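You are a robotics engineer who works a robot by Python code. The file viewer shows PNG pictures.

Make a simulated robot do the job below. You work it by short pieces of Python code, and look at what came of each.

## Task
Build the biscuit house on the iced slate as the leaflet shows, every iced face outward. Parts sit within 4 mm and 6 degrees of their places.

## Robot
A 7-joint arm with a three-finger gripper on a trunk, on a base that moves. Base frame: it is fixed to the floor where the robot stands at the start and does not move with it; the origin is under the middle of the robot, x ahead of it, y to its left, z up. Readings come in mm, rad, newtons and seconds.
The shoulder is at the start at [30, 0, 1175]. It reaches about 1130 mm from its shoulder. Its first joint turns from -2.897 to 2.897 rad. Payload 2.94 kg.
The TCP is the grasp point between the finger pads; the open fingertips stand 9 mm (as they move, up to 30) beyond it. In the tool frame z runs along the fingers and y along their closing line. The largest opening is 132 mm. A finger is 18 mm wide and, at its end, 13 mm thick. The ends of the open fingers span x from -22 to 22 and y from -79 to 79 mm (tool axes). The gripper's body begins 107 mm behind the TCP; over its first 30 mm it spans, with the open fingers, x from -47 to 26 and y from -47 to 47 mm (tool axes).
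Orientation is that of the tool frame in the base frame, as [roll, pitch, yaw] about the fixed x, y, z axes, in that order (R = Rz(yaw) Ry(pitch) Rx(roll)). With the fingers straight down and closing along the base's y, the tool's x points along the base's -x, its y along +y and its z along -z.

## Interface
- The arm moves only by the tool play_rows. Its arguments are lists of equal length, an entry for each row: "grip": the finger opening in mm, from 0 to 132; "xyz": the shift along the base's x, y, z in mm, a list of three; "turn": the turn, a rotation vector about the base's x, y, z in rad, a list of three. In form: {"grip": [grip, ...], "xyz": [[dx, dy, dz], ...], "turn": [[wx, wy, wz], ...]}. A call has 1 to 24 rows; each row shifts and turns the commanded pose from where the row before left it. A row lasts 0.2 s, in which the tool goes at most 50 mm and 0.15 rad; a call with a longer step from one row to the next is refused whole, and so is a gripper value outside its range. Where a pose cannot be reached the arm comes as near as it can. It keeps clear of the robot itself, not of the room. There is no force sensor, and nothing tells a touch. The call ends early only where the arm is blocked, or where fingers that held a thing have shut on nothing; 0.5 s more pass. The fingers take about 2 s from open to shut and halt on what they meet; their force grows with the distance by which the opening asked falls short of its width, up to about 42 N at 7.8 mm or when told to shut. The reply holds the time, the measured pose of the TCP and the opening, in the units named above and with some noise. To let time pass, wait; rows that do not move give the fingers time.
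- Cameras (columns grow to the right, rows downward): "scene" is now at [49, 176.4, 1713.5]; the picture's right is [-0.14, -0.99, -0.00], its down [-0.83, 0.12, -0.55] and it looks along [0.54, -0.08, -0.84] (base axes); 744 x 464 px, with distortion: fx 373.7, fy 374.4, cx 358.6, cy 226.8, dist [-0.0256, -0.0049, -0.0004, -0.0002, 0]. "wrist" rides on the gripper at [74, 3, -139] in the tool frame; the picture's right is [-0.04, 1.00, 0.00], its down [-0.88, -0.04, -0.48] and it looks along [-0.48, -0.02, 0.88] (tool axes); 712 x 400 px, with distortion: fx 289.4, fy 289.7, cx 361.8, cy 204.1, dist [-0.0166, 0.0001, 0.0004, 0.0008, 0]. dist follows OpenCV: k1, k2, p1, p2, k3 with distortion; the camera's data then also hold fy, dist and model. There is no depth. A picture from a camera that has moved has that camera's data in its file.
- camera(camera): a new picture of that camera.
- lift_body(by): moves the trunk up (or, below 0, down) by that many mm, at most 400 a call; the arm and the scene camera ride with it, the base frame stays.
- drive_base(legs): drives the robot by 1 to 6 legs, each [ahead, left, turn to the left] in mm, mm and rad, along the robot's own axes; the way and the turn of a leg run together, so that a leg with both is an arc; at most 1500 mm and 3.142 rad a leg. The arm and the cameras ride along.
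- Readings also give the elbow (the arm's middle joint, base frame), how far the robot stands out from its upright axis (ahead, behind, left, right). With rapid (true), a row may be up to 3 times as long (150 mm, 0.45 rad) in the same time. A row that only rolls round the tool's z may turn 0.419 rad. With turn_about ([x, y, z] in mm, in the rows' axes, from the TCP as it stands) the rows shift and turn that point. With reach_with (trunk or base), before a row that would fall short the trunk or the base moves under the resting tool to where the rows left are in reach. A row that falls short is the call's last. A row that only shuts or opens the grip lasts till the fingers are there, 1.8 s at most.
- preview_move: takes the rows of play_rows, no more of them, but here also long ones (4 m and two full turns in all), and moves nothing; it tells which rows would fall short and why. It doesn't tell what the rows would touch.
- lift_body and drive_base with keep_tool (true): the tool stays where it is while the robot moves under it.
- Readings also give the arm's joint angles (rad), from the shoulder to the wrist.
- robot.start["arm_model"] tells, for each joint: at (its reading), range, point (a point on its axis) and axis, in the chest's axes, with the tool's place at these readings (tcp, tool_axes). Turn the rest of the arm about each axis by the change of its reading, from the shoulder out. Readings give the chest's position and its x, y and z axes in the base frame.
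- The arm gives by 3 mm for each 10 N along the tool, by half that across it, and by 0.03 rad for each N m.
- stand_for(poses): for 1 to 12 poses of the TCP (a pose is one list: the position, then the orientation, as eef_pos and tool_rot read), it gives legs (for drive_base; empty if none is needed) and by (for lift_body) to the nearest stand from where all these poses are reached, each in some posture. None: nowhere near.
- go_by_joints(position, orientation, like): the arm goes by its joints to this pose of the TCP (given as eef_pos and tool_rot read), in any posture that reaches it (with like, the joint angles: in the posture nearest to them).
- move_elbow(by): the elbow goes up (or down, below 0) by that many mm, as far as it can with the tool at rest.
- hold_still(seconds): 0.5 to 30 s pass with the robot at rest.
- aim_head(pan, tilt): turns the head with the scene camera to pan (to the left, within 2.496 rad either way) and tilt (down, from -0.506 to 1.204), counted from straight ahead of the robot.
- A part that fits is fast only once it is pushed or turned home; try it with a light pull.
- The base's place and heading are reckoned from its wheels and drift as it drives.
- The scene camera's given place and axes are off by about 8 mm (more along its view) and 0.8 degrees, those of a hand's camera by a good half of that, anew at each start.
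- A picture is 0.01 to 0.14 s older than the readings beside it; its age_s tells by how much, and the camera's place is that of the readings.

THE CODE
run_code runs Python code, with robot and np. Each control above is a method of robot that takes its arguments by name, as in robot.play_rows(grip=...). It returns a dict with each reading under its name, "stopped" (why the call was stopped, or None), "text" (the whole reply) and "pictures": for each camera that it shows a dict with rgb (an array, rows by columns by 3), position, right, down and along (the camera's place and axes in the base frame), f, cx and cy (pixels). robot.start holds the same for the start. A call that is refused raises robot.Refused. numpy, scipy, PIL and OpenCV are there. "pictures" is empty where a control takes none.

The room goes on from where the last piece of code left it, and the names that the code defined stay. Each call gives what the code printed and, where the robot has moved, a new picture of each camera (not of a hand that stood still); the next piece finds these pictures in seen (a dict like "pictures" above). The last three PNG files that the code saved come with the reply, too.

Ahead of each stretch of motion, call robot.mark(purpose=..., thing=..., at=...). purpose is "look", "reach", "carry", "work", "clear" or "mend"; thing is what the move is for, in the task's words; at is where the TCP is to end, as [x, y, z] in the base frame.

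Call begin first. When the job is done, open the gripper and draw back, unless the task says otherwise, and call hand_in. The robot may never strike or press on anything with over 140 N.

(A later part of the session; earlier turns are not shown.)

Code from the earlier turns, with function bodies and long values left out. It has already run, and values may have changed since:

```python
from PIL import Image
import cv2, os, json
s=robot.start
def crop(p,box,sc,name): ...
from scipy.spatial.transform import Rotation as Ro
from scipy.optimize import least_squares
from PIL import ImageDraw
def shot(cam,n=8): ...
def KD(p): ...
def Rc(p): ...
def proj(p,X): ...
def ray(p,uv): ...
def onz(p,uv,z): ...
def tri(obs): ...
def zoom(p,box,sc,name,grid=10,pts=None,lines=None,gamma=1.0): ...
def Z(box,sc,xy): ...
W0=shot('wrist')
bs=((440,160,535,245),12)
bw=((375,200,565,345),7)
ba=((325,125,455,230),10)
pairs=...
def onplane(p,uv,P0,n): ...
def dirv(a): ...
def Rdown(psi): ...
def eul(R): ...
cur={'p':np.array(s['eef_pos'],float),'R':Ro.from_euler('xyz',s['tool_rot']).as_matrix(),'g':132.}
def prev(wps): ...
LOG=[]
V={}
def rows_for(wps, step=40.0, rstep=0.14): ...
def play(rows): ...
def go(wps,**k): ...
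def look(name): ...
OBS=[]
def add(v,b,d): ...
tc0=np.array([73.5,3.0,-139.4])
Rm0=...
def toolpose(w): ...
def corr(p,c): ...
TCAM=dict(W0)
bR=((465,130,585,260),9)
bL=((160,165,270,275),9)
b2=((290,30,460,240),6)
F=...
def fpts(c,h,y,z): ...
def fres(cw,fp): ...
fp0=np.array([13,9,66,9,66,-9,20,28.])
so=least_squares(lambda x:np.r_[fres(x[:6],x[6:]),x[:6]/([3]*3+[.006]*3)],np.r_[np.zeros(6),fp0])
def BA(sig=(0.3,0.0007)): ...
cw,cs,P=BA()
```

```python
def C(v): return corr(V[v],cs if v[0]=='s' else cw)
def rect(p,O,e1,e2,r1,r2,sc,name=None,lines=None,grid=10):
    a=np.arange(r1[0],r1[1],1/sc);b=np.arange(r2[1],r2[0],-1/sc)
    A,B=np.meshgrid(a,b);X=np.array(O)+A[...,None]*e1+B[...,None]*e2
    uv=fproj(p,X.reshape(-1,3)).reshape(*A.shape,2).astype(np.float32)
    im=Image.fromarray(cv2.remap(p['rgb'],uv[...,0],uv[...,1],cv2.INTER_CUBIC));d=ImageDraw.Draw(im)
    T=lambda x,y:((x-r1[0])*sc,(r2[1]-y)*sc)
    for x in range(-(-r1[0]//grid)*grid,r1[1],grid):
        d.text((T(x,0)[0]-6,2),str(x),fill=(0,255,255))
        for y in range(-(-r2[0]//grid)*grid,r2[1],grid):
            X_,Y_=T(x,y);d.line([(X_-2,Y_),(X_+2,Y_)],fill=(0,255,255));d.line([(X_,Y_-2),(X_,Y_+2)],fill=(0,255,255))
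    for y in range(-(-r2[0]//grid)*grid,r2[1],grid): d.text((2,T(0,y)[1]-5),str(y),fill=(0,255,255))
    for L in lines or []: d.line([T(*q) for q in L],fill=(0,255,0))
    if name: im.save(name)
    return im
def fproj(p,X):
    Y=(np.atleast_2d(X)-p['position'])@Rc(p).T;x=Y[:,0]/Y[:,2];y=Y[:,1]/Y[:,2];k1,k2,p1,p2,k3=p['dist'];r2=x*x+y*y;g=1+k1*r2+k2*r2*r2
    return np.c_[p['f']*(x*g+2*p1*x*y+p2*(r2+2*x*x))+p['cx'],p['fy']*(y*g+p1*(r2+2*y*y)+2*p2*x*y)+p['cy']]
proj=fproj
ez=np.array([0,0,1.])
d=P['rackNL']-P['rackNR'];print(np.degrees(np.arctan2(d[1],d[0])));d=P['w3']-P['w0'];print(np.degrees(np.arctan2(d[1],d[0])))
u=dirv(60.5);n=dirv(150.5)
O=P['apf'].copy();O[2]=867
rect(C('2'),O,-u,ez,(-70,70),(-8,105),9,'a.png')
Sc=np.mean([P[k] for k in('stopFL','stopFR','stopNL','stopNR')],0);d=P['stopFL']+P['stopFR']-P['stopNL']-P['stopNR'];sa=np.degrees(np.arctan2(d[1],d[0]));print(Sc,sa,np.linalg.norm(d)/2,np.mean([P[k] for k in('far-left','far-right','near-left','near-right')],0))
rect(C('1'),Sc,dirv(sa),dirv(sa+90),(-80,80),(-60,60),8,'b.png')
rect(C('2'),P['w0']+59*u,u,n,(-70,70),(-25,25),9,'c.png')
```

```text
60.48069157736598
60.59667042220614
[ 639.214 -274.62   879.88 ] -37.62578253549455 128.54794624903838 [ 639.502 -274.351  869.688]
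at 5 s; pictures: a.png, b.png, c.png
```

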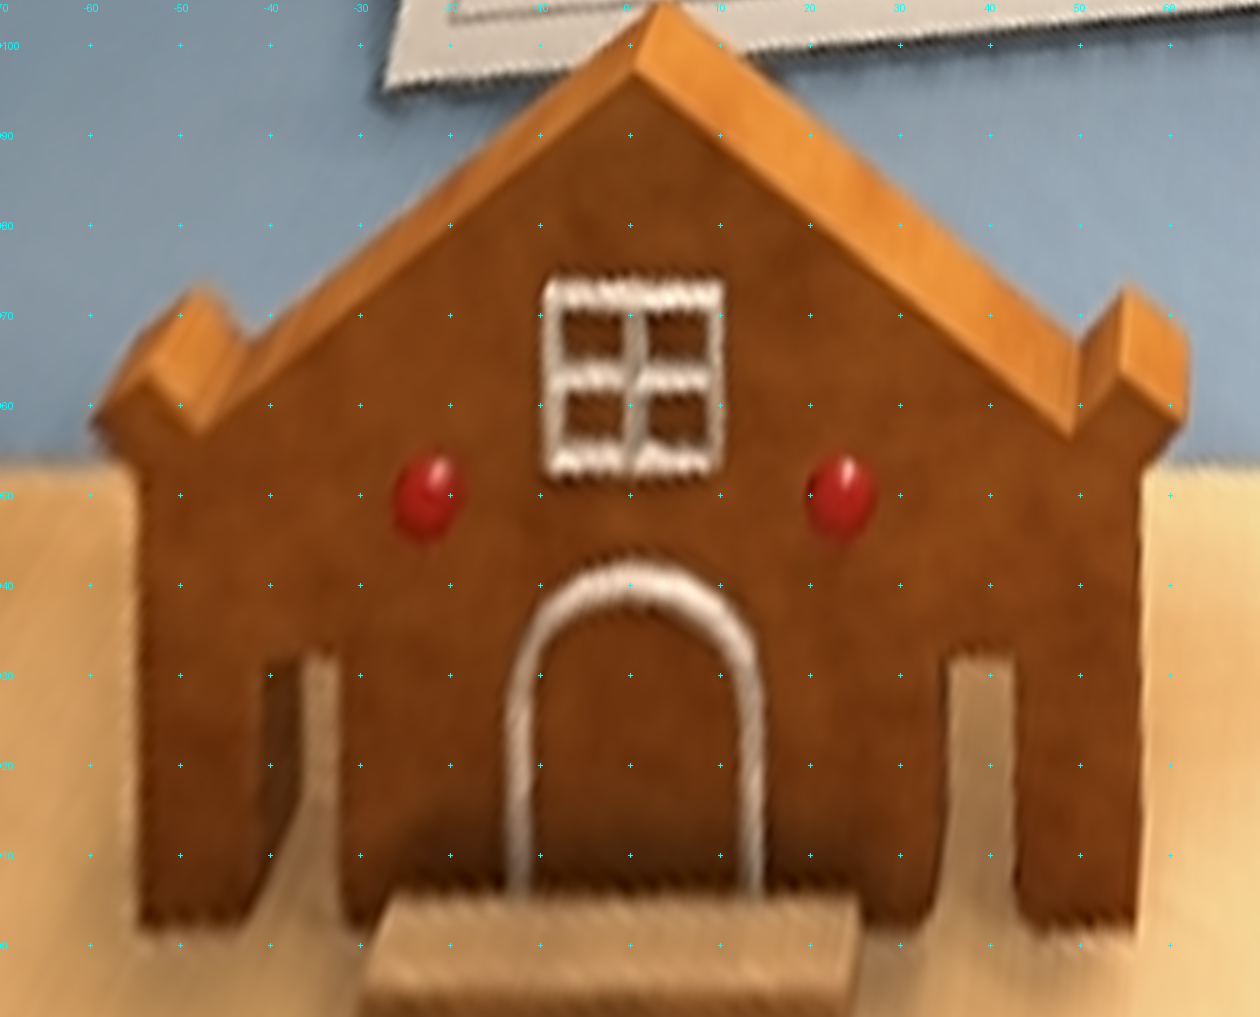

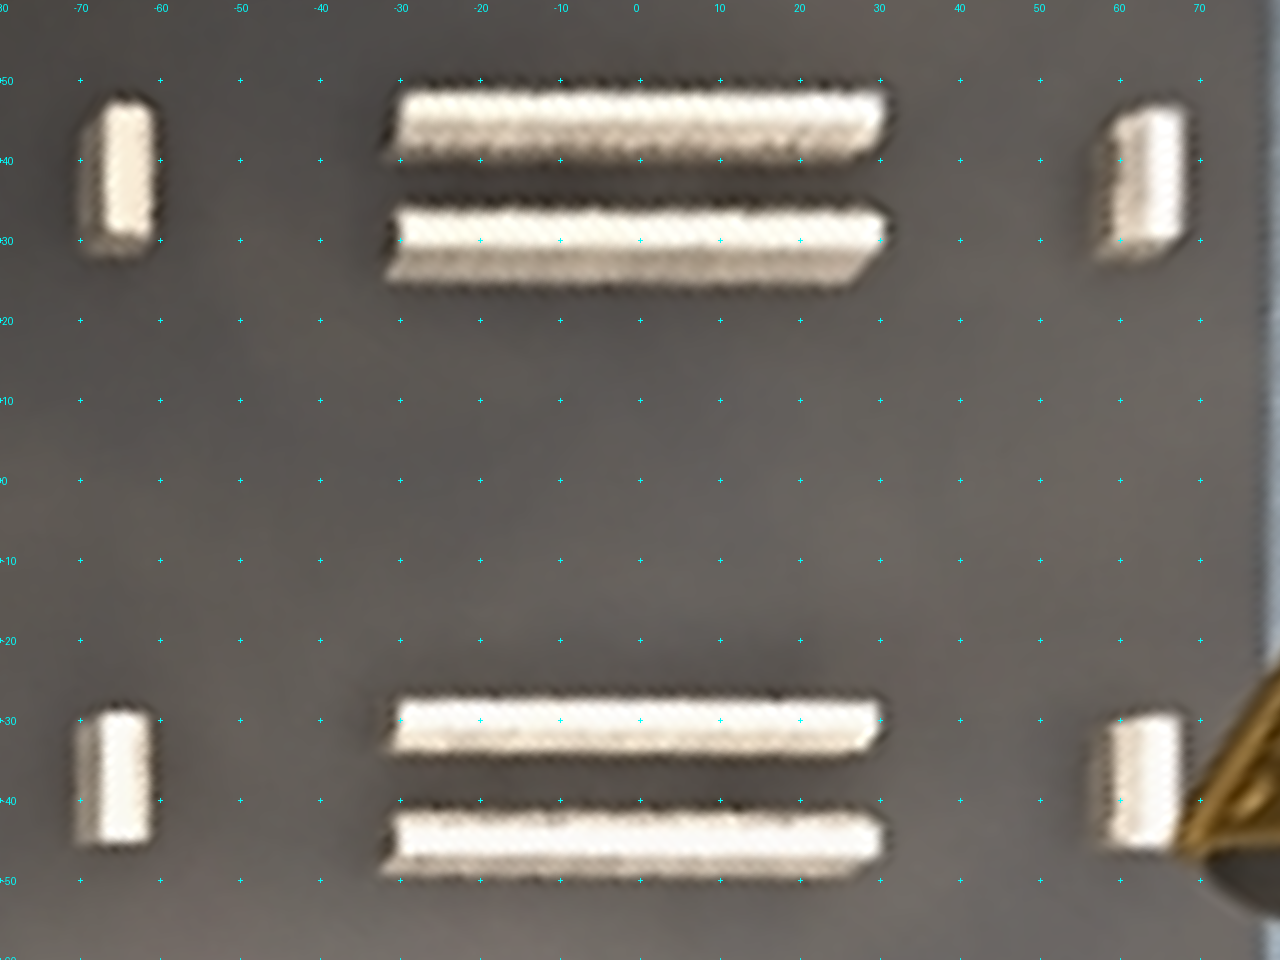

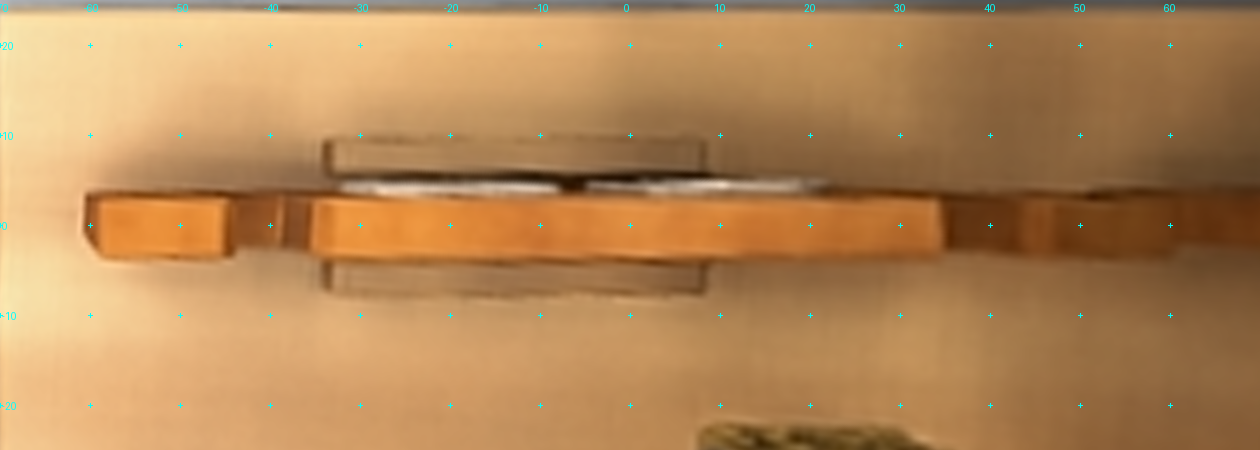

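```python
def now():
    return toolpose(robot.camera(camera='wrist')['pictures']['wrist'])
def goto(wps,off=None,**k):
    # true poses; corrected by the present offset between measured and commanded pose
    p,R=now()
    dp,dR=(p-cur['p'],R@cur['R'].T) if off is None else off
    r=go([(np.array(w[0],float)-dp,dR.T@w[1],*w[2:]) for w in wps],**k)
    p,R=now();print('  at',p,'err',p-wps[-1][0],Ro.from_matrix(R@wps[-1][1].T).as_rotvec(),'| off',p-cur['p'],Ro.from_matrix(R@cur['R'].T).as_rotvec())
    return r
robot.mark(purpose='reach',thing='first side wall',at=[654.5,-50.5,932])
r=goto([((654.5,-50.5,932),Rdown(240.5),22,21)])
look('3'); zoom(V['3'],(200,0,520,300),4,'a.png',grid=20)
```

```text
t 6.5 eef [652.7, -50.0, 932.7] cmd [653.201 -51.766 931.202] rot err [ 0.006 -0.002  0.005] gap 21.6 j [0.082, 0.346, 0.7, 1.29, 0.003, 0.796, -1.147] chest [6.6, 1.2, 1174.7]
  at [653.737 -48.664 932.864] err [-0.763  1.836  0.864] [ 0.001 -0.005  0.008] | off [0.536 3.103 1.663] [ 0.004 -0.002  0.004]
at 7 s; pictures: scene, wrist, a.png
```

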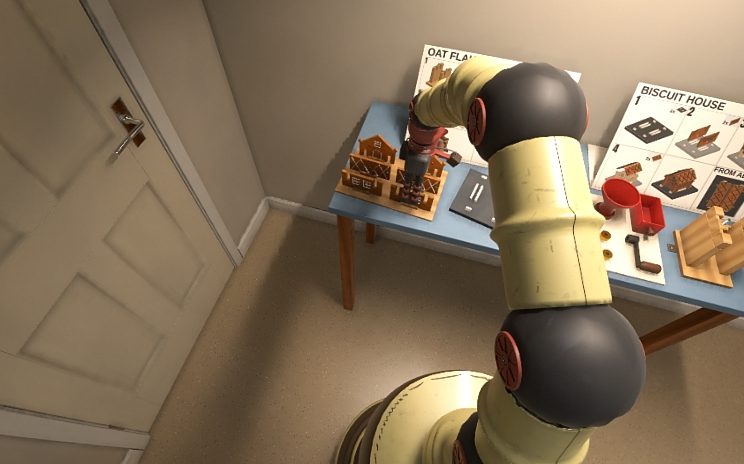

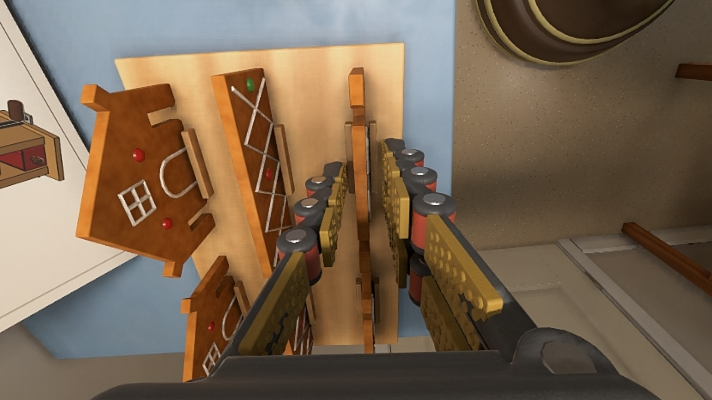

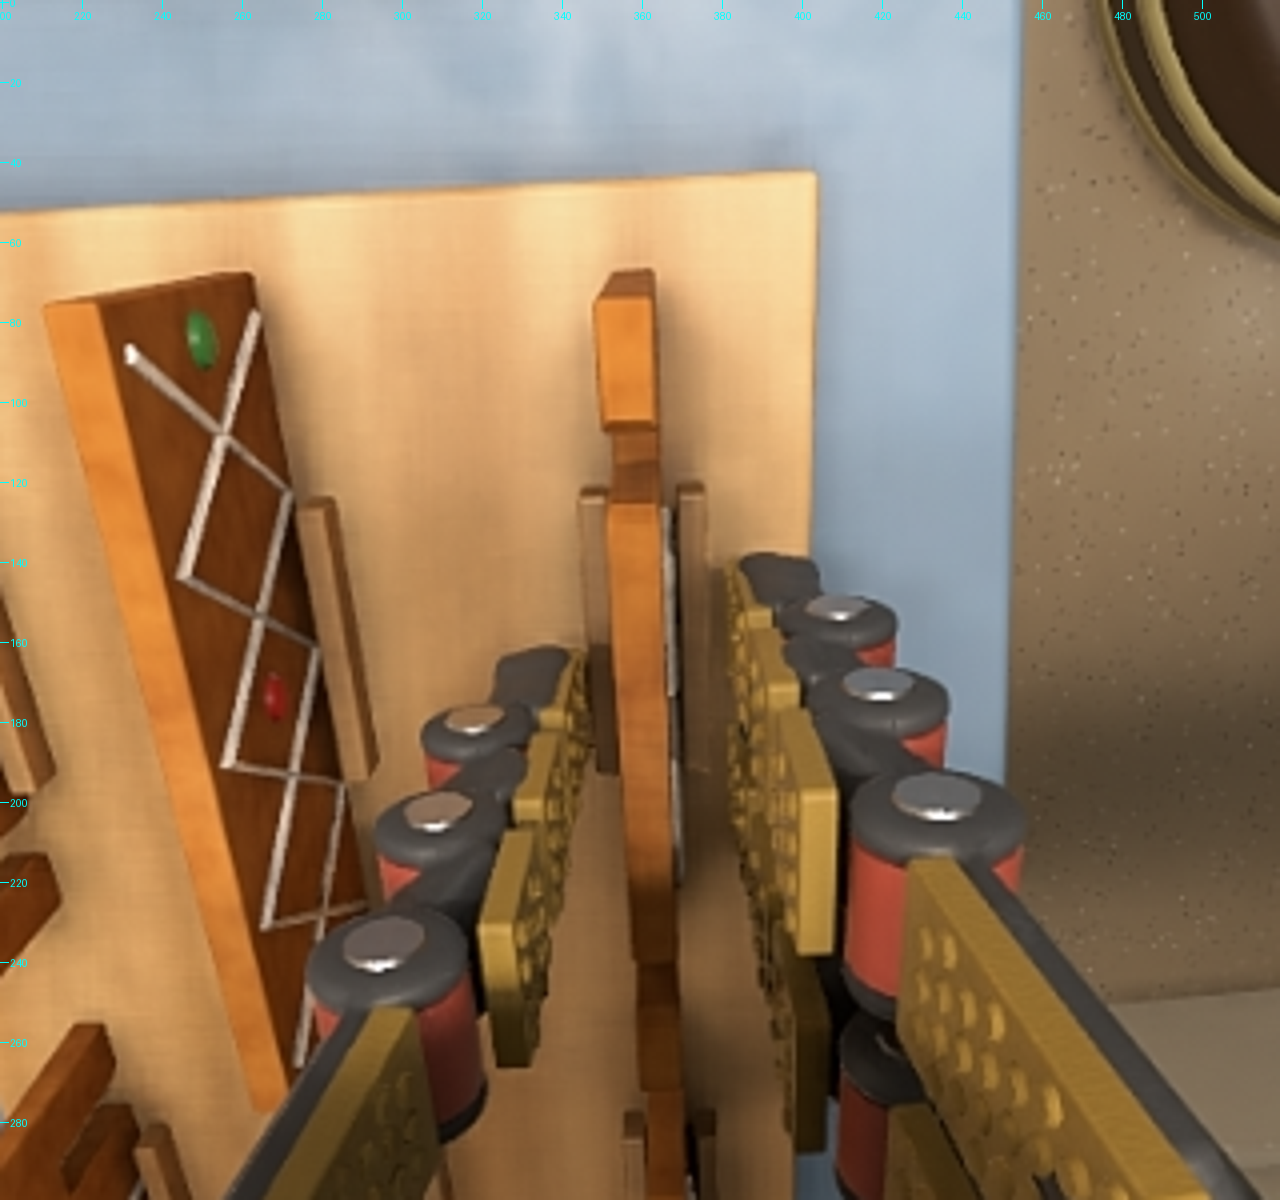

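```python
from scipy.ndimage import map_coordinates
TC=lambda:corr(TCAM,cw)
print('thumb knuckles 132',onplane(TC(),Z((0,0),2,[(391,407),(319,468),(219,558)]),(10,0,0),(1,0,0)))
print('finger knuckles 132',onplane(TC(),Z((0,0),2,[(1084,325),(1166,372),(1296,450),(1135,715)]),(23,0,0),(1,0,0)))
print('thumb knuckles 40',onplane(TC(),Z((0,0),2,[(602,360),(578,406),(544,470)]),(10,0,0),(1,0,0)))
print('finger knuckles 40',onplane(TC(),Z((0,0),2,[(855,300),(882,338),(921,394)]),(23,0,0),(1,0,0)))
print('thumb knuckles 22',onplane(TC(),Z((200,0),4,[(475,717),(438,809),(383,941)]),(10,0,0),(1,0,0)))
print('finger knuckles 22',onplane(TC(),Z((200,0),4,[(837,607),(879,684),(937,797)]),(23,0,0),(1,0,0)))
print('outer open',onplane(TC(),Z(*bR,[(460,155),(865,325)]),(21,0,0),(1,0,0)),onplane(TC(),Z((0,0),2,[(1216,388),(1363,475)]),(21,0,0),(1,0,0)))
D=dict(t=6.5,wl=59.,wh=58.5,ws=39.8,sw=4.,sc=5.5,sd=29.,gw=56.,gs=38.,ga=95.5,gn=48.5,ge=9.,gf=8.5,gsd=30.,rl=62.,rh=58.5,sl=82.5,sb=84.,st=10.,ih=10.,il=30.,ii=4.7,io=10.,pi=61.5,po=67.,pw=8.,kl=144.,kw=94.,kt=5.)
c40,s40=np.cos(np.radians(40)),np.sin(np.radians(40))
def sym(h): 
    h=np.array(h,float);m=h[::-1]*[-1,1]
    return np.r_[h,m[1:] if h[-1,0]==0 else m]
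def prism(poly,t):  # outline in x,z ; thickness along y ; iced face +y
    return (np.c_[poly[:,0],np.full(len(poly),t/2),poly[:,1]],np.array([0,-t,0.]))
def box(x0,x1,y0,y1,z0,z1): return (np.array([[x0,y0,z1],[x1,y0,z1],[x1,y1,z1],[x0,y1,z1]],float),np.array([0,0,z0-z1],float))
def shape(kind,D):
    g=type('o',(),D)
    if kind=='w': return [prism(sym([(g.wl,0),(g.wl,g.wh),(g.ws+g.sc,g.wh),(g.ws+g.sw,g.wh-4),(g.ws+g.sw,g.sd),(g.ws-g.sw,g.sd),(g.ws-g.sw,g.wh-4),(g.ws-g.sc,g.wh)]),g.t)]
    if kind=='r': return [prism(sym([(g.rl,0),(g.rl,g.rh)]),g.t)]
    if kind=='g':
        N=np.array([g.gn,g.ga-g.gn*s40/c40]);E1=N+g.ge*np.array([s40,c40]);E2=E1+g.gf*np.array([c40,-s40]);E3=E2-(E2[0]-g.gw)/s40*np.array([s40,c40])
        return [prism(sym([(g.gs-g.sc,0),(g.gs-g.sw,4),(g.gs-g.sw,g.gsd),(g.gs+g.sw,g.gsd),(g.gs+g.sw,4),(g.gs+g.sc,0),(g.gw,0),E3,E2,E1,N,(0,g.ga)]),g.t)]
    if kind=='k': return [box(-g.kl,g.kl,-g.kw,g.kw,-g.kt,0)]
    if kind=='s':
        L=[box(-g.sl,g.sl,-g.sb,g.sb,-g.st,0)]
        for y in(-g.gs,g.gs):
            for q in(-1,1):
                L+=[box(-g.il,g.il,y+q*g.ii,y+q*g.io,0,g.ih),box(q*g.pi,q*g.po,y-g.pw,y+g.pw,0,g.ih)]
        return L
def mk(p,R): return (np.array(p,float),np.array(R))
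def Rz(a): return Ro.from_euler('z',a,degrees=True).as_matrix()
def edges(prs):
    E=[]
    for A,e in prs:
        B=np.roll(A,-1,0);E+=[np.stack([A,B],1),np.stack([A+e,B+e],1),np.stack([A,A+e],1)]
    return np.concatenate(E)
def inpoly(q,poly):
    x,y=q[:,0:1],q[:,1:2];a=poly;b=np.roll(poly,-1,0)
    with np.errstate(all='ignore'):
        c=((a[:,1]>y)!=(b[:,1]>y))&(x<(b[:,0]-a[:,0])*(y-a[:,1])/(b[:,1]-a[:,1])+a[:,0])
    return c.sum(1)%2==1
def faces(prs,pose):
    p,R=pose;Fs=[]
    for A,e in prs:
        A=A@R.T+p;e=R@e;B=np.roll(A,-1,0);Fs+=[A,A+e]+[np.array([a,b,b+e,a+e]) for a,b in zip(A,B)]
    return Fs
def hidden(o,X,Fs):
    H=np.zeros(len(X),bool);d=X-o;L=np.linalg.norm(d,axis=1)
    for f in Fs:
        nn=np.cross(f-f[0],np.roll(f,-1,0)-f[0]).sum(0);m=np.linalg.norm(nn)
        if m<1e-6: continue
        nn/=m
        with np.errstate(all='ignore'): t=((f[0]-o)@nn)/(d@nn)
        k=(t>0)&((1-t)*L>0.05)&~H
        if k.any():
            ax=[i for i in range(3) if i!=np.argmax(abs(nn))]
            H[np.where(k)[0][inpoly((o+d[k]*t[k,None])[:,ax],f[:,ax])]]=True
    return H
```

```text
thumb knuckles 132 [[ 10.    -78.333 -20.276]
 [ 10.    -79.659 -45.406]
 [ 10.    -80.027 -70.562]]
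finger knuckles 132 [[  23.      77.612  -20.064]
 [  23.      79.186  -44.341]
 [  23.      80.21   -70.353]
 [  23.      34.795 -108.134]]
thumb knuckles 40 [[ 10.    -32.96    2.232]
 [ 10.    -33.409 -23.552]
 [ 10.    -33.984 -48.873]]
finger knuckles 40 [[ 23.     32.95    3.311]
 [ 23.     33.623 -22.862]
 [ 23.     34.18  -49.169]]
thumb knuckles 22 [[ 10.    -23.521   2.228]
 [ 10.    -24.103 -23.614]
 [ 10.    -24.88  -49.6  ]]
finger knuckles 22 [[ 23.     23.571   1.783]
 [ 23.     24.429 -24.121]
 [ 23.     24.993 -50.073]]
outer open [[ 21.     79.765   7.929]
 [ 21.     86.326 -20.099]] [[ 21.     86.576 -47.374]
 [ 21.     87.083 -74.014]]
at 7 s; pictures: none, as the robot has not moved
```

```python
def tipz(gap): return -108+np.sqrt(59**2-(gap/2+14-35)**2)+79.3
def gripper(gap,m=0.):
    L=[];zt=tipz(gap);h=gap/2
    for xc,sg in((13,1),(-13,1),(0,-1)):
        for poly in([(h-m*.5,zt+m),(h+13+m,zt+m),(h+14+m,zt-19),(h+21+m,zt-25),(h+23+m,zt-86),(h-m*.5,zt-80)],[(h+2-m,zt-76),(h+24+m,zt-82),(46+m,-112),(20-m,-104)]):
            L.append((np.array([(xc+10+m,sg*y,z) for y,z in poly]),np.array([-20-2*m,0,0.])))
    return L
OBJ={}   # name -> [kind, frame('w' world / 't' tool), p, R, sigma of tilt]
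def addobj(nm,kind,p,R,frame='w',tilt=0.05): OBJ[nm]=dict(kind=kind,frame=frame,p=np.array(p,float),R=np.array(R),tilt=tilt,p0=np.array(p,float),R0=np.array(R))
Kc=(P['rackFR']+P['rackNL'])/2;Kc[2]=867
addobj('slate','s',[*Sc[:2],870],Rz(sa),tilt=1e-4);addobj('rack','k',Kc,Rz(60.5),tilt=1e-4)
for nm,k,c in(('wR','w',P['w0']+59*u),('rR','r',(P['rtf']+P['rtb'])/2+62*u),('gR','g',(P['apf']+P['apb'])/2)):
    c=np.r_[c[:2],867.5];addobj(nm,k,c,Rz(60.5));addobj(nm[0]+'L',k,c+144*u,Rz(60.5))
VO={};DV={}
present=['slate','rack','wR','wL','rR','rL','gR','gL']
V['0']['gap']=132
for v in '0123': VO[v]=list(present)
def camof(v,cw_=None,dv=None): return corr(V[v],(cw if cw_ is None else cw_)+(DV.get(v,np.zeros(6)) if dv is None else dv))
def toolof(v):
    c=camof(v);t=TC();R=Rc(c).T@Rc(t);return c['position']-R@t['position'],R
def wpose(nm,v=None):
    o=OBJ[nm]
    if o['frame']=='w': return o['p'],o['R']
    p,R=toolof(v);return p+R@o['p'],R@o['R']
def samples(v,names=None,step=2.5):
    c=camof(v);Fs=faces(gripper(V[v]['gap'],1.5),toolof(v));out=[]
    for nm in VO[v]: Fs+=faces(shape(OBJ[nm]['kind'],D),wpose(nm,v))
    for nm in VO[v]:
        if names and nm not in names: continue
        p,R=wpose(nm,v);E=edges(shape(OBJ[nm]['kind'],D))@R.T+p
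        if ((E.reshape(-1,3)-c['position'])@c['along']).min()<30: continue
        a,b=proj(c,E[:,0]),proj(c,E[:,1]);L=np.linalg.norm(b-a,axis=1);ei=[];tt=[]
        for i,l in enumerate(L):
            if 4<l<2000:
                k=max(1,int((l-3)/step));ei+=[i]*k;tt+=list((1.5+(np.arange(k)+.5)/k*(l-3))/l)
        if not ei: continue
        ei=np.array(ei);tt=np.array(tt);X=E[ei,0]+(E[ei,1]-E[ei,0])*tt[:,None];uv=proj(c,X)
        Y=(X-c['position'])@Rc(c).T
        k=(uv[:,0]>4)&(uv[:,0]<707)&(uv[:,1]>4)&(uv[:,1]<np.where(uv[:,0]>505,322,np.where(uv[:,0]<200,376,347)))&(np.hypot(Y[:,0],Y[:,1])<1.7*Y[:,2])
        if not k.any(): continue
        k[k]=~hidden(c['position'],X[k],Fs)
        if not k.any(): continue
        d=((b-a)/np.maximum(L,1e-6)[:,None])[ei]
        out.append(dict(v=v,nm=nm,ei=ei[k],t=tt[k],uv=uv[k],n=np.c_[-d[k,1],d[k,0]]))
    return out
def match(S,rng,thr=5):
    allu=np.concatenate([q['uv'] for q in S]);alln=np.concatenate([q['n'] for q in S]);ids=np.concatenate([q['ei']+1000*i for i,q in enumerate(S)])
    out=[]
    for j,q in enumerate(S):
        im=V[q['v']]['rgbf'];ss=np.arange(-rng-1,rng+1.01,.25);tg=np.c_[q['n'][:,1],-q['n'][:,0]];pr=0
        for w in(-1,0,1):
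            xy=q['uv'][:,None]+q['n'][:,None]*ss[None,:,None]+w*tg[:,None]
            pr=pr+cv2.remap(im.astype(np.float32),xy[...,0].astype(np.float32),xy[...,1].astype(np.float32),cv2.INTER_CUBIC)/3
        g=np.linalg.norm(pr[:,4:]-pr[:,:-4],axis=2);s2=ss[2:-2]
        pk=np.zeros_like(g,bool);pk[:,1:-1]=(g[:,1:-1]>=g[:,2:])&(g[:,1:-1]>g[:,:-2])
        sc=np.where(pk,g*np.exp(-.5*(s2/(rng*.7))**2),0);i=np.clip(sc.argmax(1),1,len(s2)-2);r_=np.arange(len(i))
        a,b,c=g[r_,i-1],g[r_,i],g[r_,i+1];off=s2[i]+.25*np.clip(.5*(a-c)/np.minimum(a-2*b+c,-1e-6),-.5,.5)
        dd=allu[None]-q['uv'][:,None];dn=abs((dd*q['n'][:,None]).sum(2));dt=abs((dd*tg[:,None]).sum(2))
        near=((dn<1.8)&(dt<2)&(ids[None]!=(q['ei']+1000*j)[:,None])&(abs(q['n']@alln.T)>.8)).any(1)
        k=(sc.max(1)>thr)&~near
        if k.any(): out.append(dict(v=q['v'],nm=q['nm'],ei=q['ei'][k],t=q['t'][k],n=q['n'][k],m=(q['uv']+q['n']*off[:,None])[k],w=np.clip(b[k]/40,.1,1)))
    return out
FP=fp0.copy();D0=dict(D)
def fit(views,free,dims=(),cal=False,rngs=(3,2,1.5),use=None,sig=(.5,.001),fixv=(),pr=True):
    global cw,FP
    vs=[v for v in views if v not in fixv]
    for rng in rngs:
        M=[q for v in views for q in match(samples(v),rng) if use is None or q['nm'] in use or q['nm'] in free]
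        def un(x):
            i=0;o={}
            for nm in free: o[nm]=(OBJ[nm]['p']+x[i:i+3],Ro.from_rotvec(x[i+3:i+6]/100).as_matrix()@OBJ[nm]['R']);i+=6
            dv={v:DV.get(v,np.zeros(6)) for v in views}
            for v in vs: dv[v]=dv[v]+x[i:i+6]/[1,1,1,200,200,200];i+=6
            d=dict(D)
            for k in dims: d[k]+=x[i];i+=1
            if cal: return o,dv,d,cw+x[i:i+6]/[1,1,1,200,200,200],FP+x[i+6:]
            return o,dv,d,cw,FP
        def f(x,show=False):
            o,dv,d,c,fp=un(x);Es={k:edges(shape(k,d)) for k in{OBJ[q['nm']]['kind'] for q in M}};cams={v:camof(v,c,dv[v]) for v in views};tc=corr(TCAM,c);res=[];st={}
            for q in M:
                ob=OBJ[q['nm']];p,R=o.get(q['nm'],(ob['p'],ob['R']));E=Es[ob['kind']][q['ei']]
                e=((proj(cams[q['v']] if ob['frame']=='w' else tc,(E[:,0]+(E[:,1]-E[:,0])*q['t'][:,None])@R.T+p)-q['m'])*q['n']).sum(1)
                st.setdefault(q['v'],[]).append(e)
                res.append(np.sign(e)*np.sqrt(np.log1p((e/.5)**2))*q['w']*.7)
            for v in vs: res.append(dv[v]/([sig[0]]*3+[sig[1]]*3))
            for nm in free:
                ob=OBJ[nm];res+=[(o[nm][0]-ob['p0'])/ob.get('ps',[5,5,5]),Ro.from_matrix(o[nm][1]@ob['R0'].T).as_rotvec()/[ob['tilt'],ob['tilt'],.1]]
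                if ob.get('on'): res.append([(o[nm][0][2]-o.get(ob['on'],(OBJ[ob['on']]['p'],))[0][2])/.15])
            res.append([(d[k]-D0[k])/2 for k in dims])
            if cal: res+=[fres(c,fp),c/([3]*3+[.006]*3)]
            if show: print({v:(len(np.concatenate(e)),np.median(abs(np.concatenate(e))).round(2)) for v,e in st.items()})
            return np.concatenate(res)
        so=least_squares(f,np.zeros(6*len(free)+6*len(vs)+len(dims)+(14 if cal else 0)),method='lm',max_nfev=None if not dims else 1500,xtol=1e-4,ftol=1e-4)
        if pr and rng==rngs[-1]: f(so.x,True)
        o,dv,d,cw,FP=un(so.x);D.update(d);DV.update(dv)
        for nm in free: OBJ[nm]['p'],OBJ[nm]['R']=o[nm]
    if pr:
        for nm in free: print(nm,OBJ[nm]['p'].round(2),'yaw,pitch,lean',Ro.from_matrix(OBJ[nm]['R']).as_euler('ZYX',degrees=True).round(2))
        for v in vs: print(' dv',v,DV[v][:3].round(2),(DV[v][3:]*1000).round(1))
        if dims: print({k:round(float(D[k]),2) for k in dims})
        if cal: print('cw',cw[:3],cw[3:]*1000,FP)
def overlay(v,box_,sc,name,gamma=1.):
    S=samples(v,step=3);a=(255*(V[v]['rgb']/255.)**gamma).astype(np.uint8)
    im=Image.fromarray(a).crop(box_);im=im.resize((im.width*sc,im.height*sc),Image.BICUBIC);d=ImageDraw.Draw(im)
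    for q in S:
        for x,y in (q['uv']-box_[:2]+.5)*sc: d.rectangle([x-.6,y-.6,x+.6,y+.6],fill=(0,255,0))
    im.save(name)
for nm in present[2:]: OBJ[nm]['on']='rack'
import time;t0=time.time()
fit(list('0123'),present,dims=list(D),cal=True);print(time.time()-t0)
overlay('3',(60,30,420,380),4,'a.png');overlay('1',(205,55,545,360),4,'b.png')
```

```text
{'0': (219, np.float64(0.09)), '1': (764, np.float64(0.11)), '2': (758, np.float64(0.14)), '3': (917, np.float64(0.14))}
slate [ 639.45 -274.69  870.78] yaw,pitch,lean [-37.96  -0.     0.  ]
rack [746.35 -19.4  866.2 ] yaw,pitch,lean [60.59 -0.   -0.  ]
wR [654.28 -49.78 866.21] yaw,pitch,lean [60.75 -0.29  0.31]
wL [724.95  75.71 866.21] yaw,pitch,lean [60.67 -0.58  0.52]
rR [711.95 -81.29 866.25] yaw,pitch,lean [60.28  0.64 -0.07]
rL [782.66  45.2  866.2 ] yaw,pitch,lean [59.7   1.78  0.24]
gR [ 768.31 -113.5   866.26] yaw,pitch,lean [60.5   0.07 -0.19]
gL [839.19  12.23 866.23] yaw,pitch,lean [60.67  0.01 -0.18]
 dv 0 [-0.11  0.17  0.01] [ 0.4  0.2 -0.4]
 dv 1 [-0.1   0.36  0.22] [-0.1  0.4 -0.9]
 dv 2 [0.28 0.3  0.42] [ 0.1 -0.7  0.7]
 dv 3 [ 0.28 -0.54 -0.57] [-0.5  0.1 -0.2]
{'t': 6.83, 'wl': 59.24, 'wh': 60.36, 'ws': 39.19, 'sw': 4.46, 'sc': 5.15, 'sd': 28.92, 'gw': 56.09, 'gs': 37.94, 'ga': 97.36, 'gn': 48.74, 'ge': 8.97, 'gf': 9.44, 'gsd': 30.97, 'rl': 63.07, 'rh': 58.88, 'sl': 84.63, 'sb': 84.94, 'st': 11.53, 'ih': 8.63, 'il': 30.12, 'ii': 4.14, 'io': 10.12, 'pi': 61.29, 'po': 67.67, 'pw': 7.82, 'kl': 143.89, 'kw': 94.04, 'kt': 0.62}
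cw [0.251 3.514 2.197] [-2.603  6.91  -2.016] [ 12.93    8.851  66.092   8.658  67.275 -15.195  20.206  30.396]
11.408461093902588
at 7 s; pictures: a.png, b.png
```

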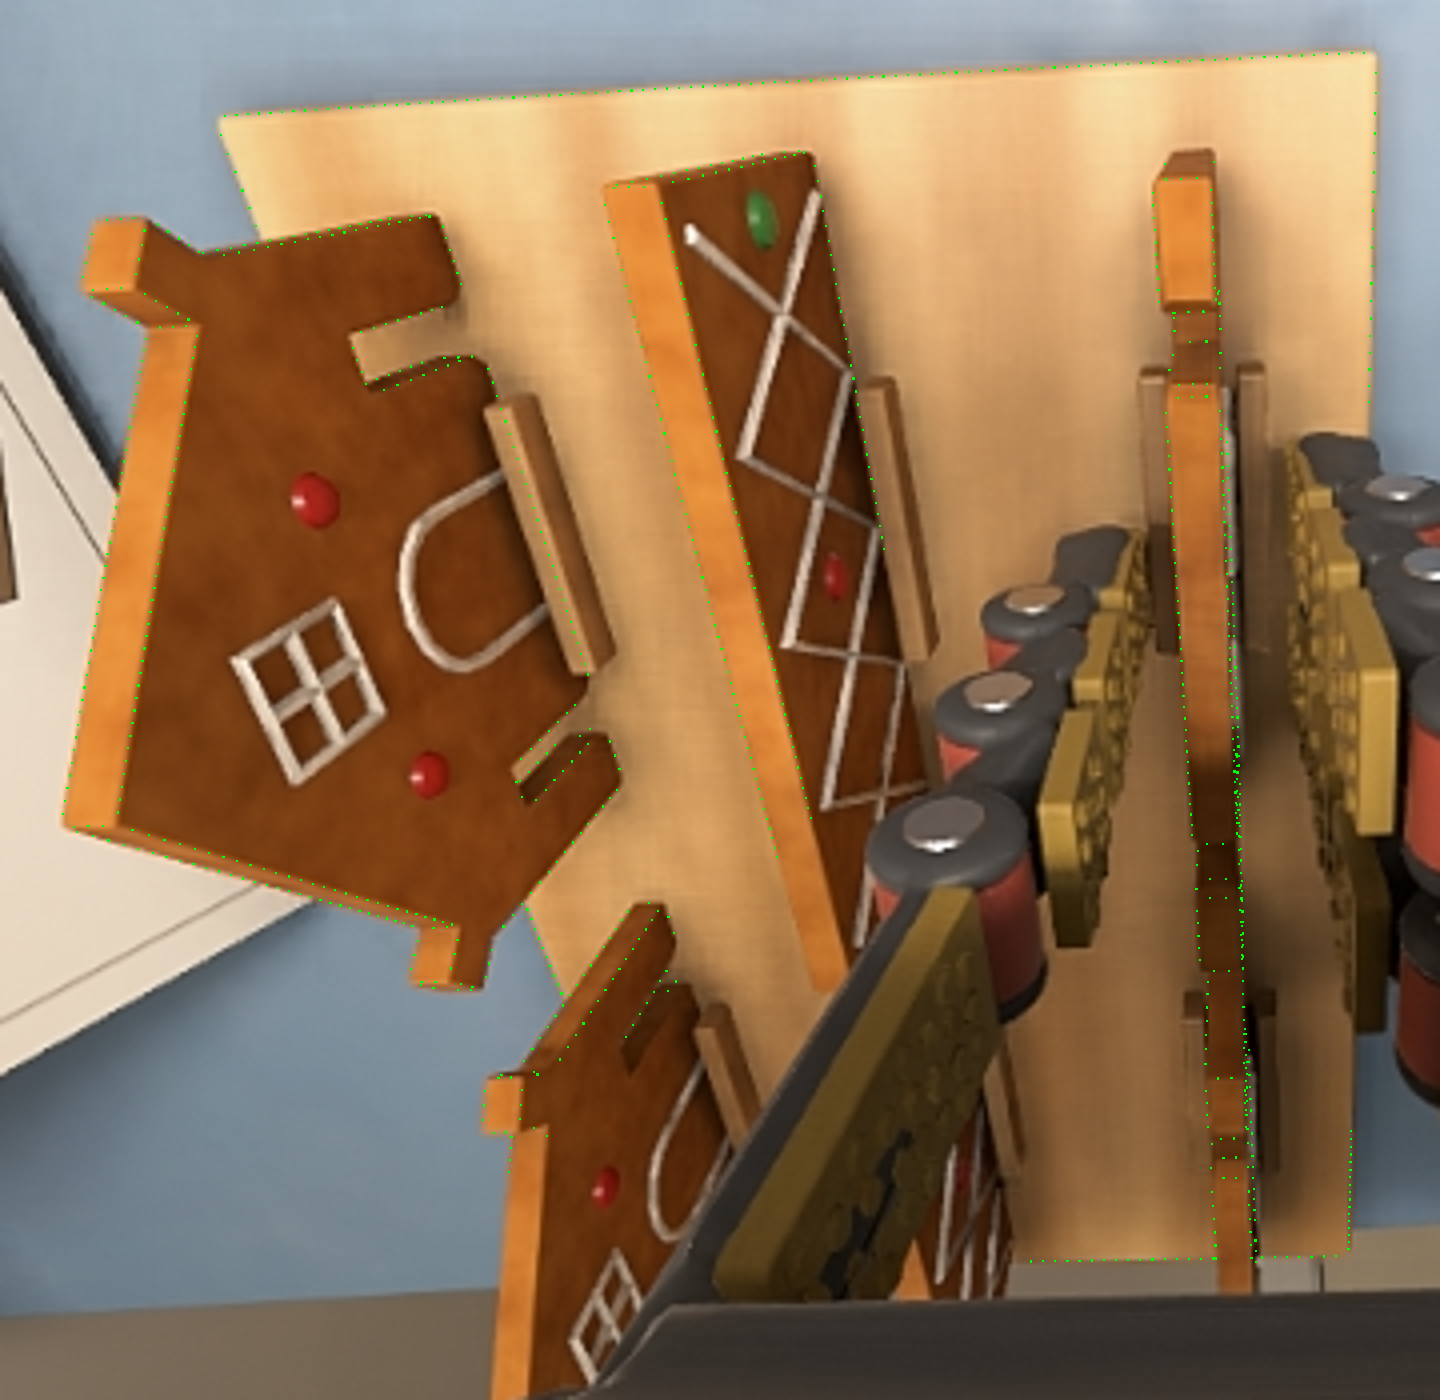

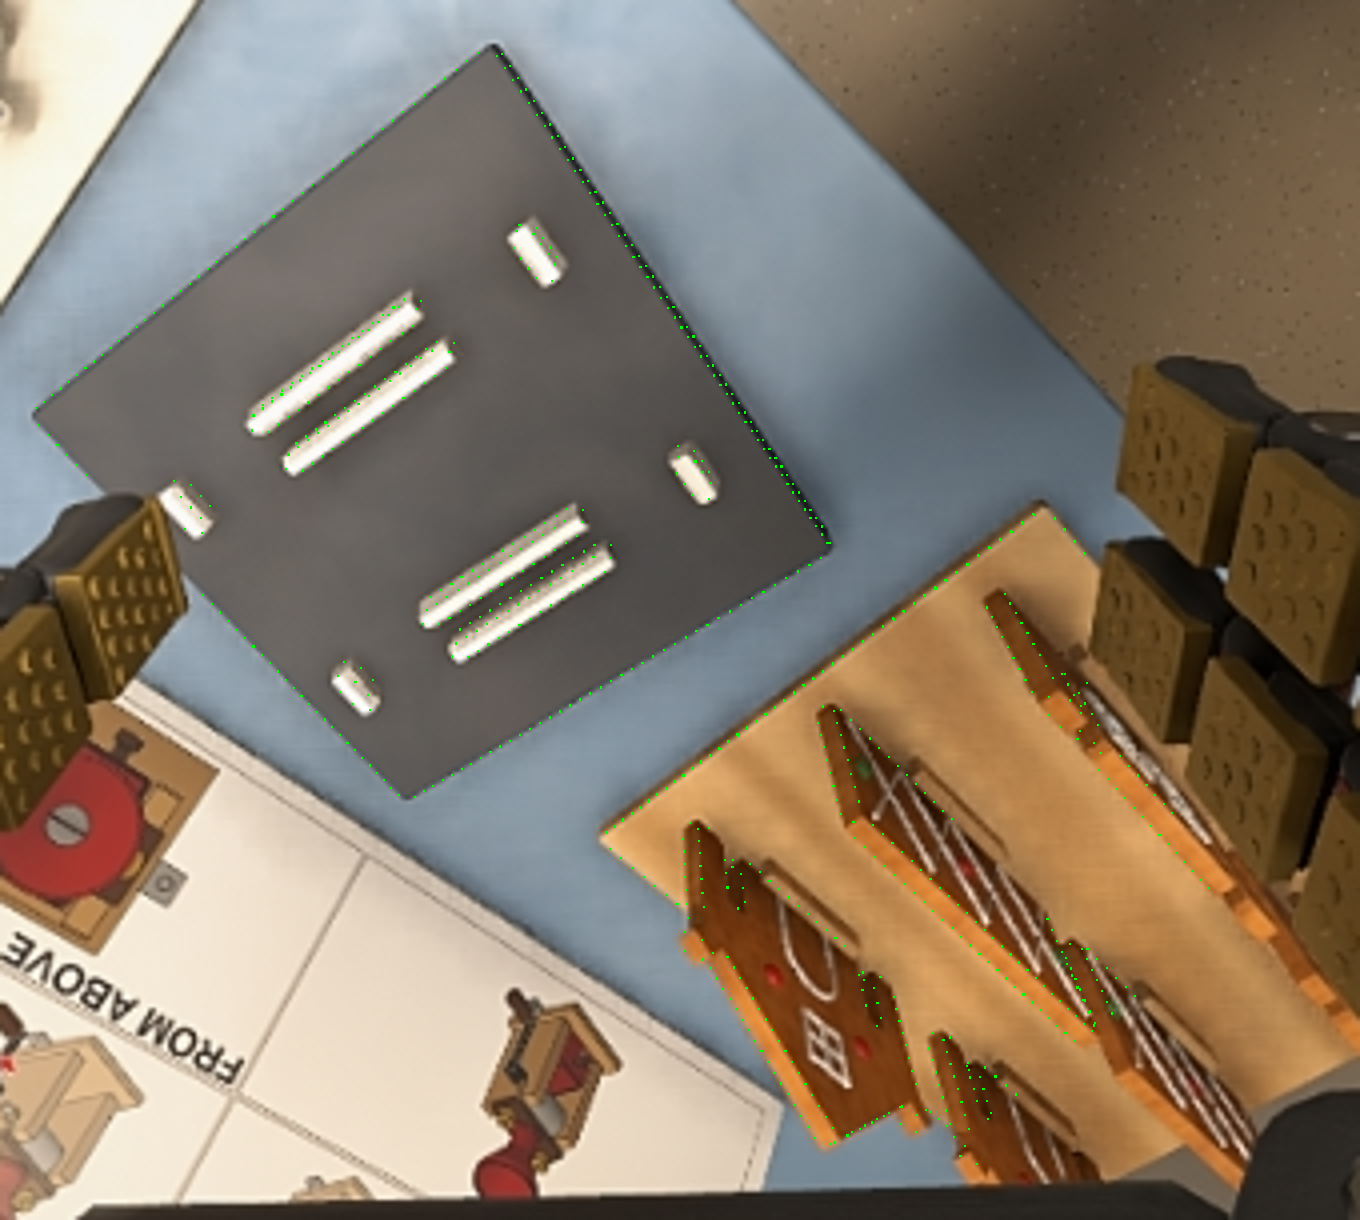

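```python
import inspect
def fit(views,free,dims=(),cal=False,rngs=(3,2,1.5),use=None,sig=(.5,.001),fixv=(),pr=True):
    global cw,FP
    vs=[v for v in views if v not in fixv]
    for it,rng in enumerate(rngs):
        M=[q for v in views for q in match(samples(v),rng) if use is None or q['nm'] in use or q['nm'] in free]
        def un(x):
            i=0;o={}
            for nm in free: o[nm]=(OBJ[nm]['p']+x[i:i+3],Ro.from_rotvec(x[i+3:i+6]/100).as_matrix()@OBJ[nm]['R']);i+=6
            dv={v:DV.get(v,np.zeros(6)) for v in views}
            for v in vs: dv[v]=dv[v]+x[i:i+6]/[1,1,1,200,200,200];i+=6
            d=dict(D)
            for k in dims: d[k]+=x[i];i+=1
            if cal: return o,dv,d,cw+x[i:i+6]/[1,1,1,200,200,200],FP+x[i+6:]
            return o,dv,d,cw,FP
        cs_=.35*rng
        def f(x,show=False):
            o,dv,d,c,fp=un(x);Es={k:edges(shape(k,d)) for k in{OBJ[q['nm']]['kind'] for q in M}};cams={v:camof(v,c,dv[v]) for v in views};tc=corr(TCAM,c);res=[];st={}
            for q in M:
                ob=OBJ[q['nm']];p,R=o.get(q['nm'],(ob['p'],ob['R']));E=Es[ob['kind']][q['ei']]
                e=((proj(cams[q['v']] if ob['frame']=='w' else tc,(E[:,0]+(E[:,1]-E[:,0])*q['t'][:,None])@R.T+p)-q['m'])*q['n']).sum(1)
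                st.setdefault(q['v'],[]).append(e)
                res.append(np.sign(e)*np.sqrt(np.log1p((e/cs_)**2))*cs_*q['w']*1.4)
            for v in vs: res.append(dv[v]/([sig[0]]*3+[sig[1]]*3))
            for nm in free:
                ob=OBJ[nm];res+=[(o[nm][0]-ob['p0'])/ob.get('ps',[5,5,5]),Ro.from_matrix(ob['R0'].T@o[nm][1]).as_rotvec()/[ob['tilt'],5e-4 if ob.get('on') else ob.get('pitch',ob['tilt']),.1]]
                if ob.get('on'): res.append([(o[nm][0][2]-o.get(ob['on'],(OBJ[ob['on']]['p'],))[0][2])/.15])
            res.append([(d[k]-D0[k])/2 for k in dims])
            if cal: res+=[fres(c,fp),c/([3]*3+[.006]*3)]
            if show: print({v:(len(np.concatenate(e)),round(float(np.median(abs(np.concatenate(e)))),2)) for v,e in st.items()})
            return np.concatenate(res)
        x=np.zeros(6*len(free)+6*len(vs)+len(dims)+(14 if cal else 0));r0=f(x);lam=1e-3
        for k_ in range(8):
            J=np.array([(f(x+1e-3*e)-r0)/1e-3 for e in np.eye(len(x))]).T;H=J.T@J
            for _ in range(8):
                dx=-np.linalg.solve(H+lam*np.eye(len(x)),J.T@r0);r1=f(x+dx)
                if r1@r1<r0@r0: x=x+dx;r0=r1;lam/=5;break
                lam=max(lam*8,.02)
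            if abs(dx).max()<.02: break
        last=it==len(rngs)-1
        if pr and last: f(x,True)
        o,dv,d,cw,FP=un(x);D.update(d);DV.update(dv)
        for nm in free: OBJ[nm]['p'],OBJ[nm]['R']=o[nm]
    if pr:
        sd=np.sqrt(np.diag(np.linalg.inv(H)))
        for i,nm in enumerate(free): print(nm,OBJ[nm]['p'].round(2),'yaw,pitch,lean',Ro.from_matrix(OBJ[nm]['R']).as_euler('ZYX',degrees=True).round(2),'sd',sd[6*i:6*i+6].round(2))
        for v in vs: print(' dv',v,DV[v][:3].round(2),(DV[v][3:]*1000).round(1))
        if dims: print({k:round(float(D[k]),2) for k in dims})
        if cal: print('cw',cw[:3],cw[3:]*1000,FP,'sd',sd[-14:-8])
D['kt']=5.;OBJ['rack']['p'][2]=866.5
dimsA=[k for k in D if k!='kt']
fit(list('0123'),present,dims=dimsA,cal=True,rngs=(3,2,1.5,1.5))
overlay('3',(60,30,420,380),4,'a.png')
def rel(nm,v):
    p,R=toolof(v);q,Q=wpose(nm,v);return R.T@(q-p),R.T@Q
q,Q=rel('wR','3');print(q,Q,q+Q@[0,0,45])
```

```text
{'0': (217, 0.1), '1': (772, 0.14), '2': (792, 0.15), '3': (938, 0.14)}
slate [ 639.77 -274.72  870.46] yaw,pitch,lean [-37.96  -0.     0.  ] sd [0.69 0.54 1.43 0.01 0.01 0.17]
rack [746.57 -19.39 866.23] yaw,pitch,lean [60.56 -0.    0.  ] sd [0.6  0.67 1.22 0.01 0.01 0.13]
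wR [654.76 -49.74 866.24] yaw,pitch,lean [60.66 -0.   -0.03] sd [0.52 0.61 1.23 0.18 0.32 0.18]
wL [724.15  75.83 866.23] yaw,pitch,lean [60.71 -0.    1.31] sd [0.73 1.06 1.23 0.24 0.42 0.33]
rR [712.05 -81.3  866.27] yaw,pitch,lean [60.51  0.   -0.24] sd [0.66 0.85 1.23 0.22 0.38 0.16]
rL [782.6   45.54 866.23] yaw,pitch,lean [59.51 -0.   -0.05] sd [0.96 1.13 1.23 0.37 0.63 0.6 ]
gR [ 768.49 -113.52  866.29] yaw,pitch,lean [60.5   0.   -0.29] sd [0.62 0.57 1.23 0.12 0.21 0.16]
gL [839.37  12.14 866.26] yaw,pitch,lean [60.63  0.   -0.25] sd [1.01 0.81 1.23 0.23 0.41 1.43]
 dv 0 [-0.08  0.13 -0.02] [ 0.4  0.1 -0.3]
 dv 1 [-0.06  0.39  0.24] [ 0.   0.3 -0.8]
 dv 2 [0.3  0.31 0.42] [ 0.1 -0.6  0.8]
 dv 3 [ 0.24 -0.48 -0.57] [-0.5  0.1 -0.3]
{'t': 6.83, 'wl': 59.77, 'wh': 60.43, 'ws': 39.8, 'sw': 4.47, 'sc': 6.14, 'sd': 29.62, 'gw': 56.07, 'gs': 37.98, 'ga': 97.52, 'gn': 48.75, 'ge': 8.98, 'gf': 9.45, 'gsd': 31.07, 'rl': 62.5, 'rh': 59.34, 'sl': 84.78, 'sb': 85.05, 'st': 11.47, 'ih': 8.69, 'il': 30.19, 'ii': 4.16, 'io': 10.12, 'pi': 61.39, 'po': 67.72, 'pw': 7.84, 'kl': 143.99, 'kw': 94.12}
cw [0.388 3.512 2.123] [-2.337  7.657 -1.886] [ 12.929   8.851  66.091   8.577  67.285 -15.265  20.204  30.295] sd [0.283 0.459 1.176 0.205 0.305 0.169]
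[-0.114 -1.409 66.87 ] [[-1.    -0.004 -0.003]
 [-0.004  1.    -0.003]
 [ 0.003 -0.003 -1.   ]] [-0.245 -1.561 21.87 ]
at 7 s; pictures: a.png
```

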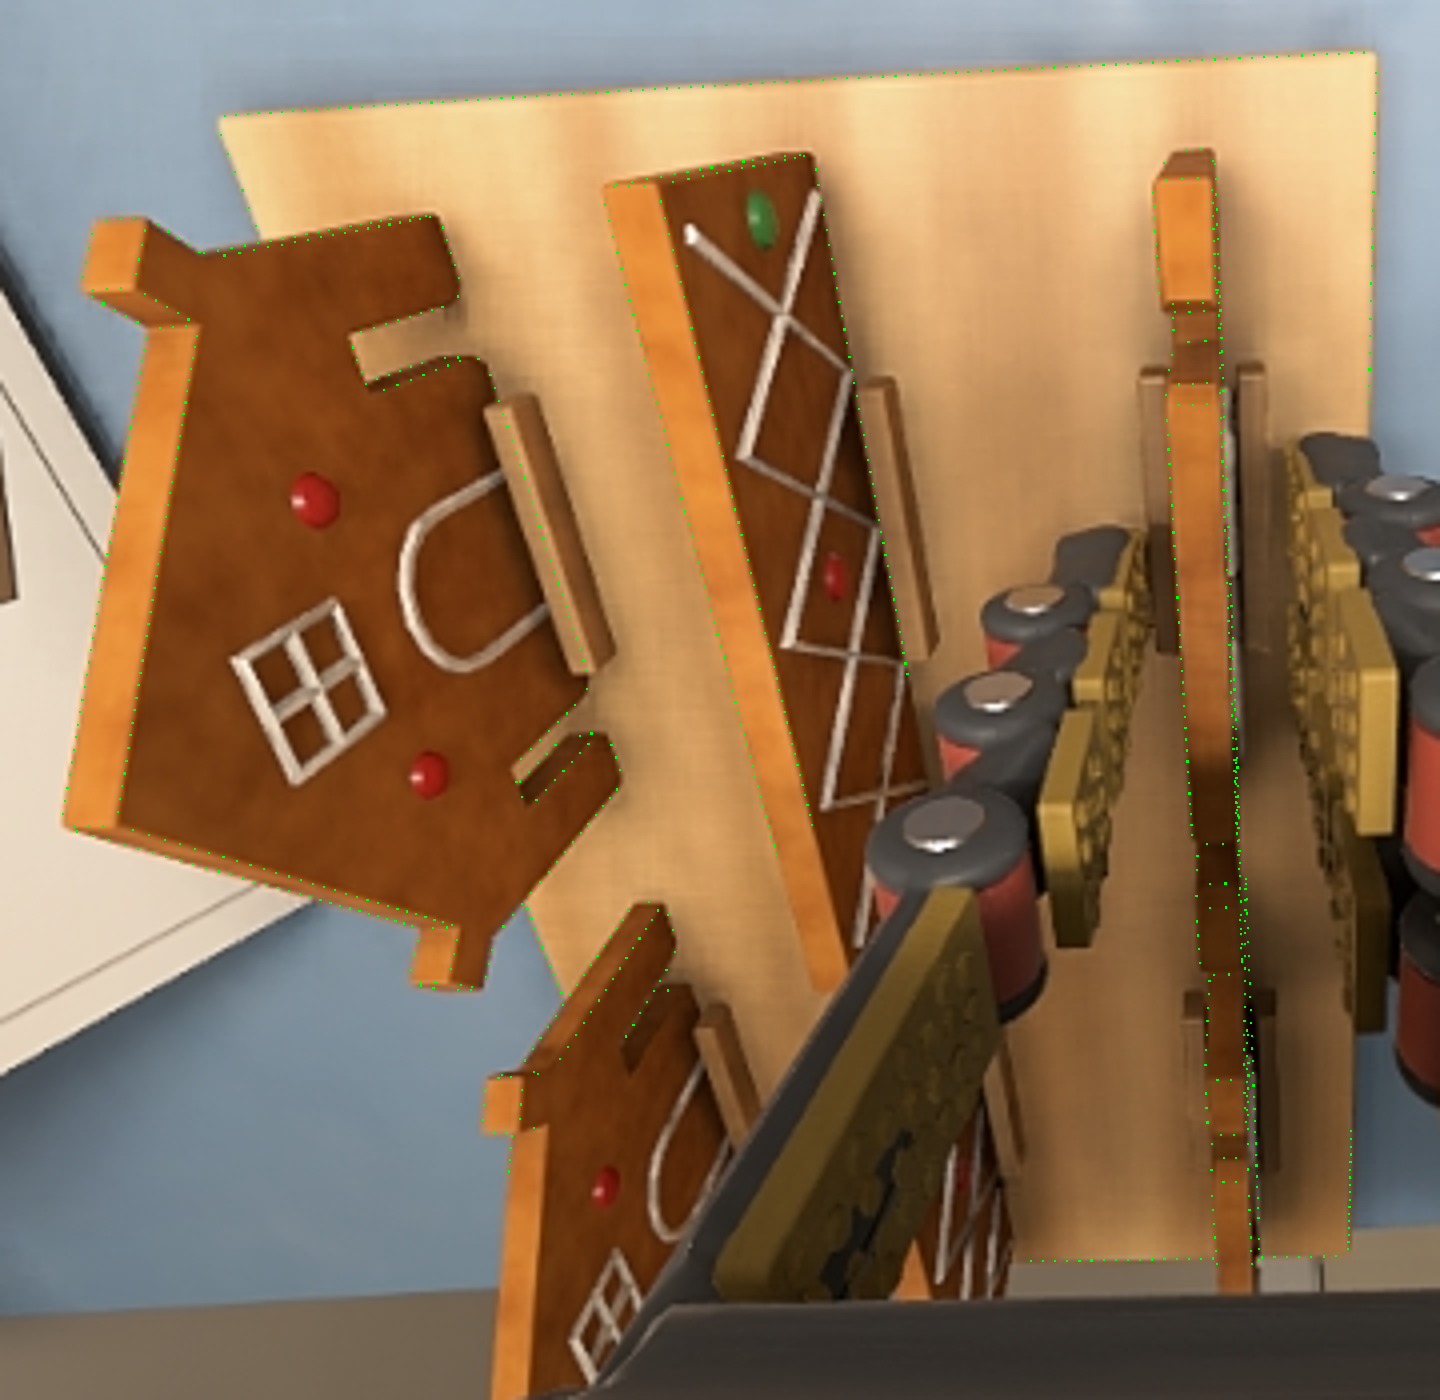

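```python
z3=np.zeros(3)
r=play([(13,-1.4*n,z3),(13,z3,z3),(3,z3,z3),(3,z3,z3)])
look('4');VO['4']=list(present)
print(now()[0],now()[0]-cur['p'])
def clone(src,dst,frame=None,v=None,**k):
    o=dict(OBJ[src]);p,R=wpose(src,v)
    frame=frame or o['frame']
    if frame=='t': p,R=rel(src,v)
    o.update(frame=frame,p=p.copy(),R=R.copy(),p0=p.copy(),R0=R.copy());o.pop('on',None);o.update(k);OBJ[dst]=o
clone('wR','wR_h','t','4',ps=[1,3,.5],pitch=.003)
present=[x if x!='wR' else 'wR_h' for x in present];VO['4']=list(present)
fit(['4'],['wR_h'])
overlay('4',(280,50,460,280),5,'a.png')
```

```text
t 8.4 eef [653.5, -50.3, 932.4] cmd [654.419 -52.456 931.202] rot err [0.002 0.001 0.005] gap 7.1 j [0.082, 0.351, 0.696, 1.285, 0.002, 0.801, -1.147] chest [6.3, 1.2, 1174.7]
[653.888 -49.342 934.076] [-0.531  3.114  2.874]
{'4': (944, 0.14)}
wR_h [-1.03  0.21 67.74] yaw,pitch,lean [ 179.95   -0.06 -179.82] sd [0.21 0.35 0.46 0.6  0.28 0.16]
 dv 4 [-0.49 -0.65  0.32] [-0.3  1.3 -0.1]
at 8 s; pictures: scene, wrist, a.png
```

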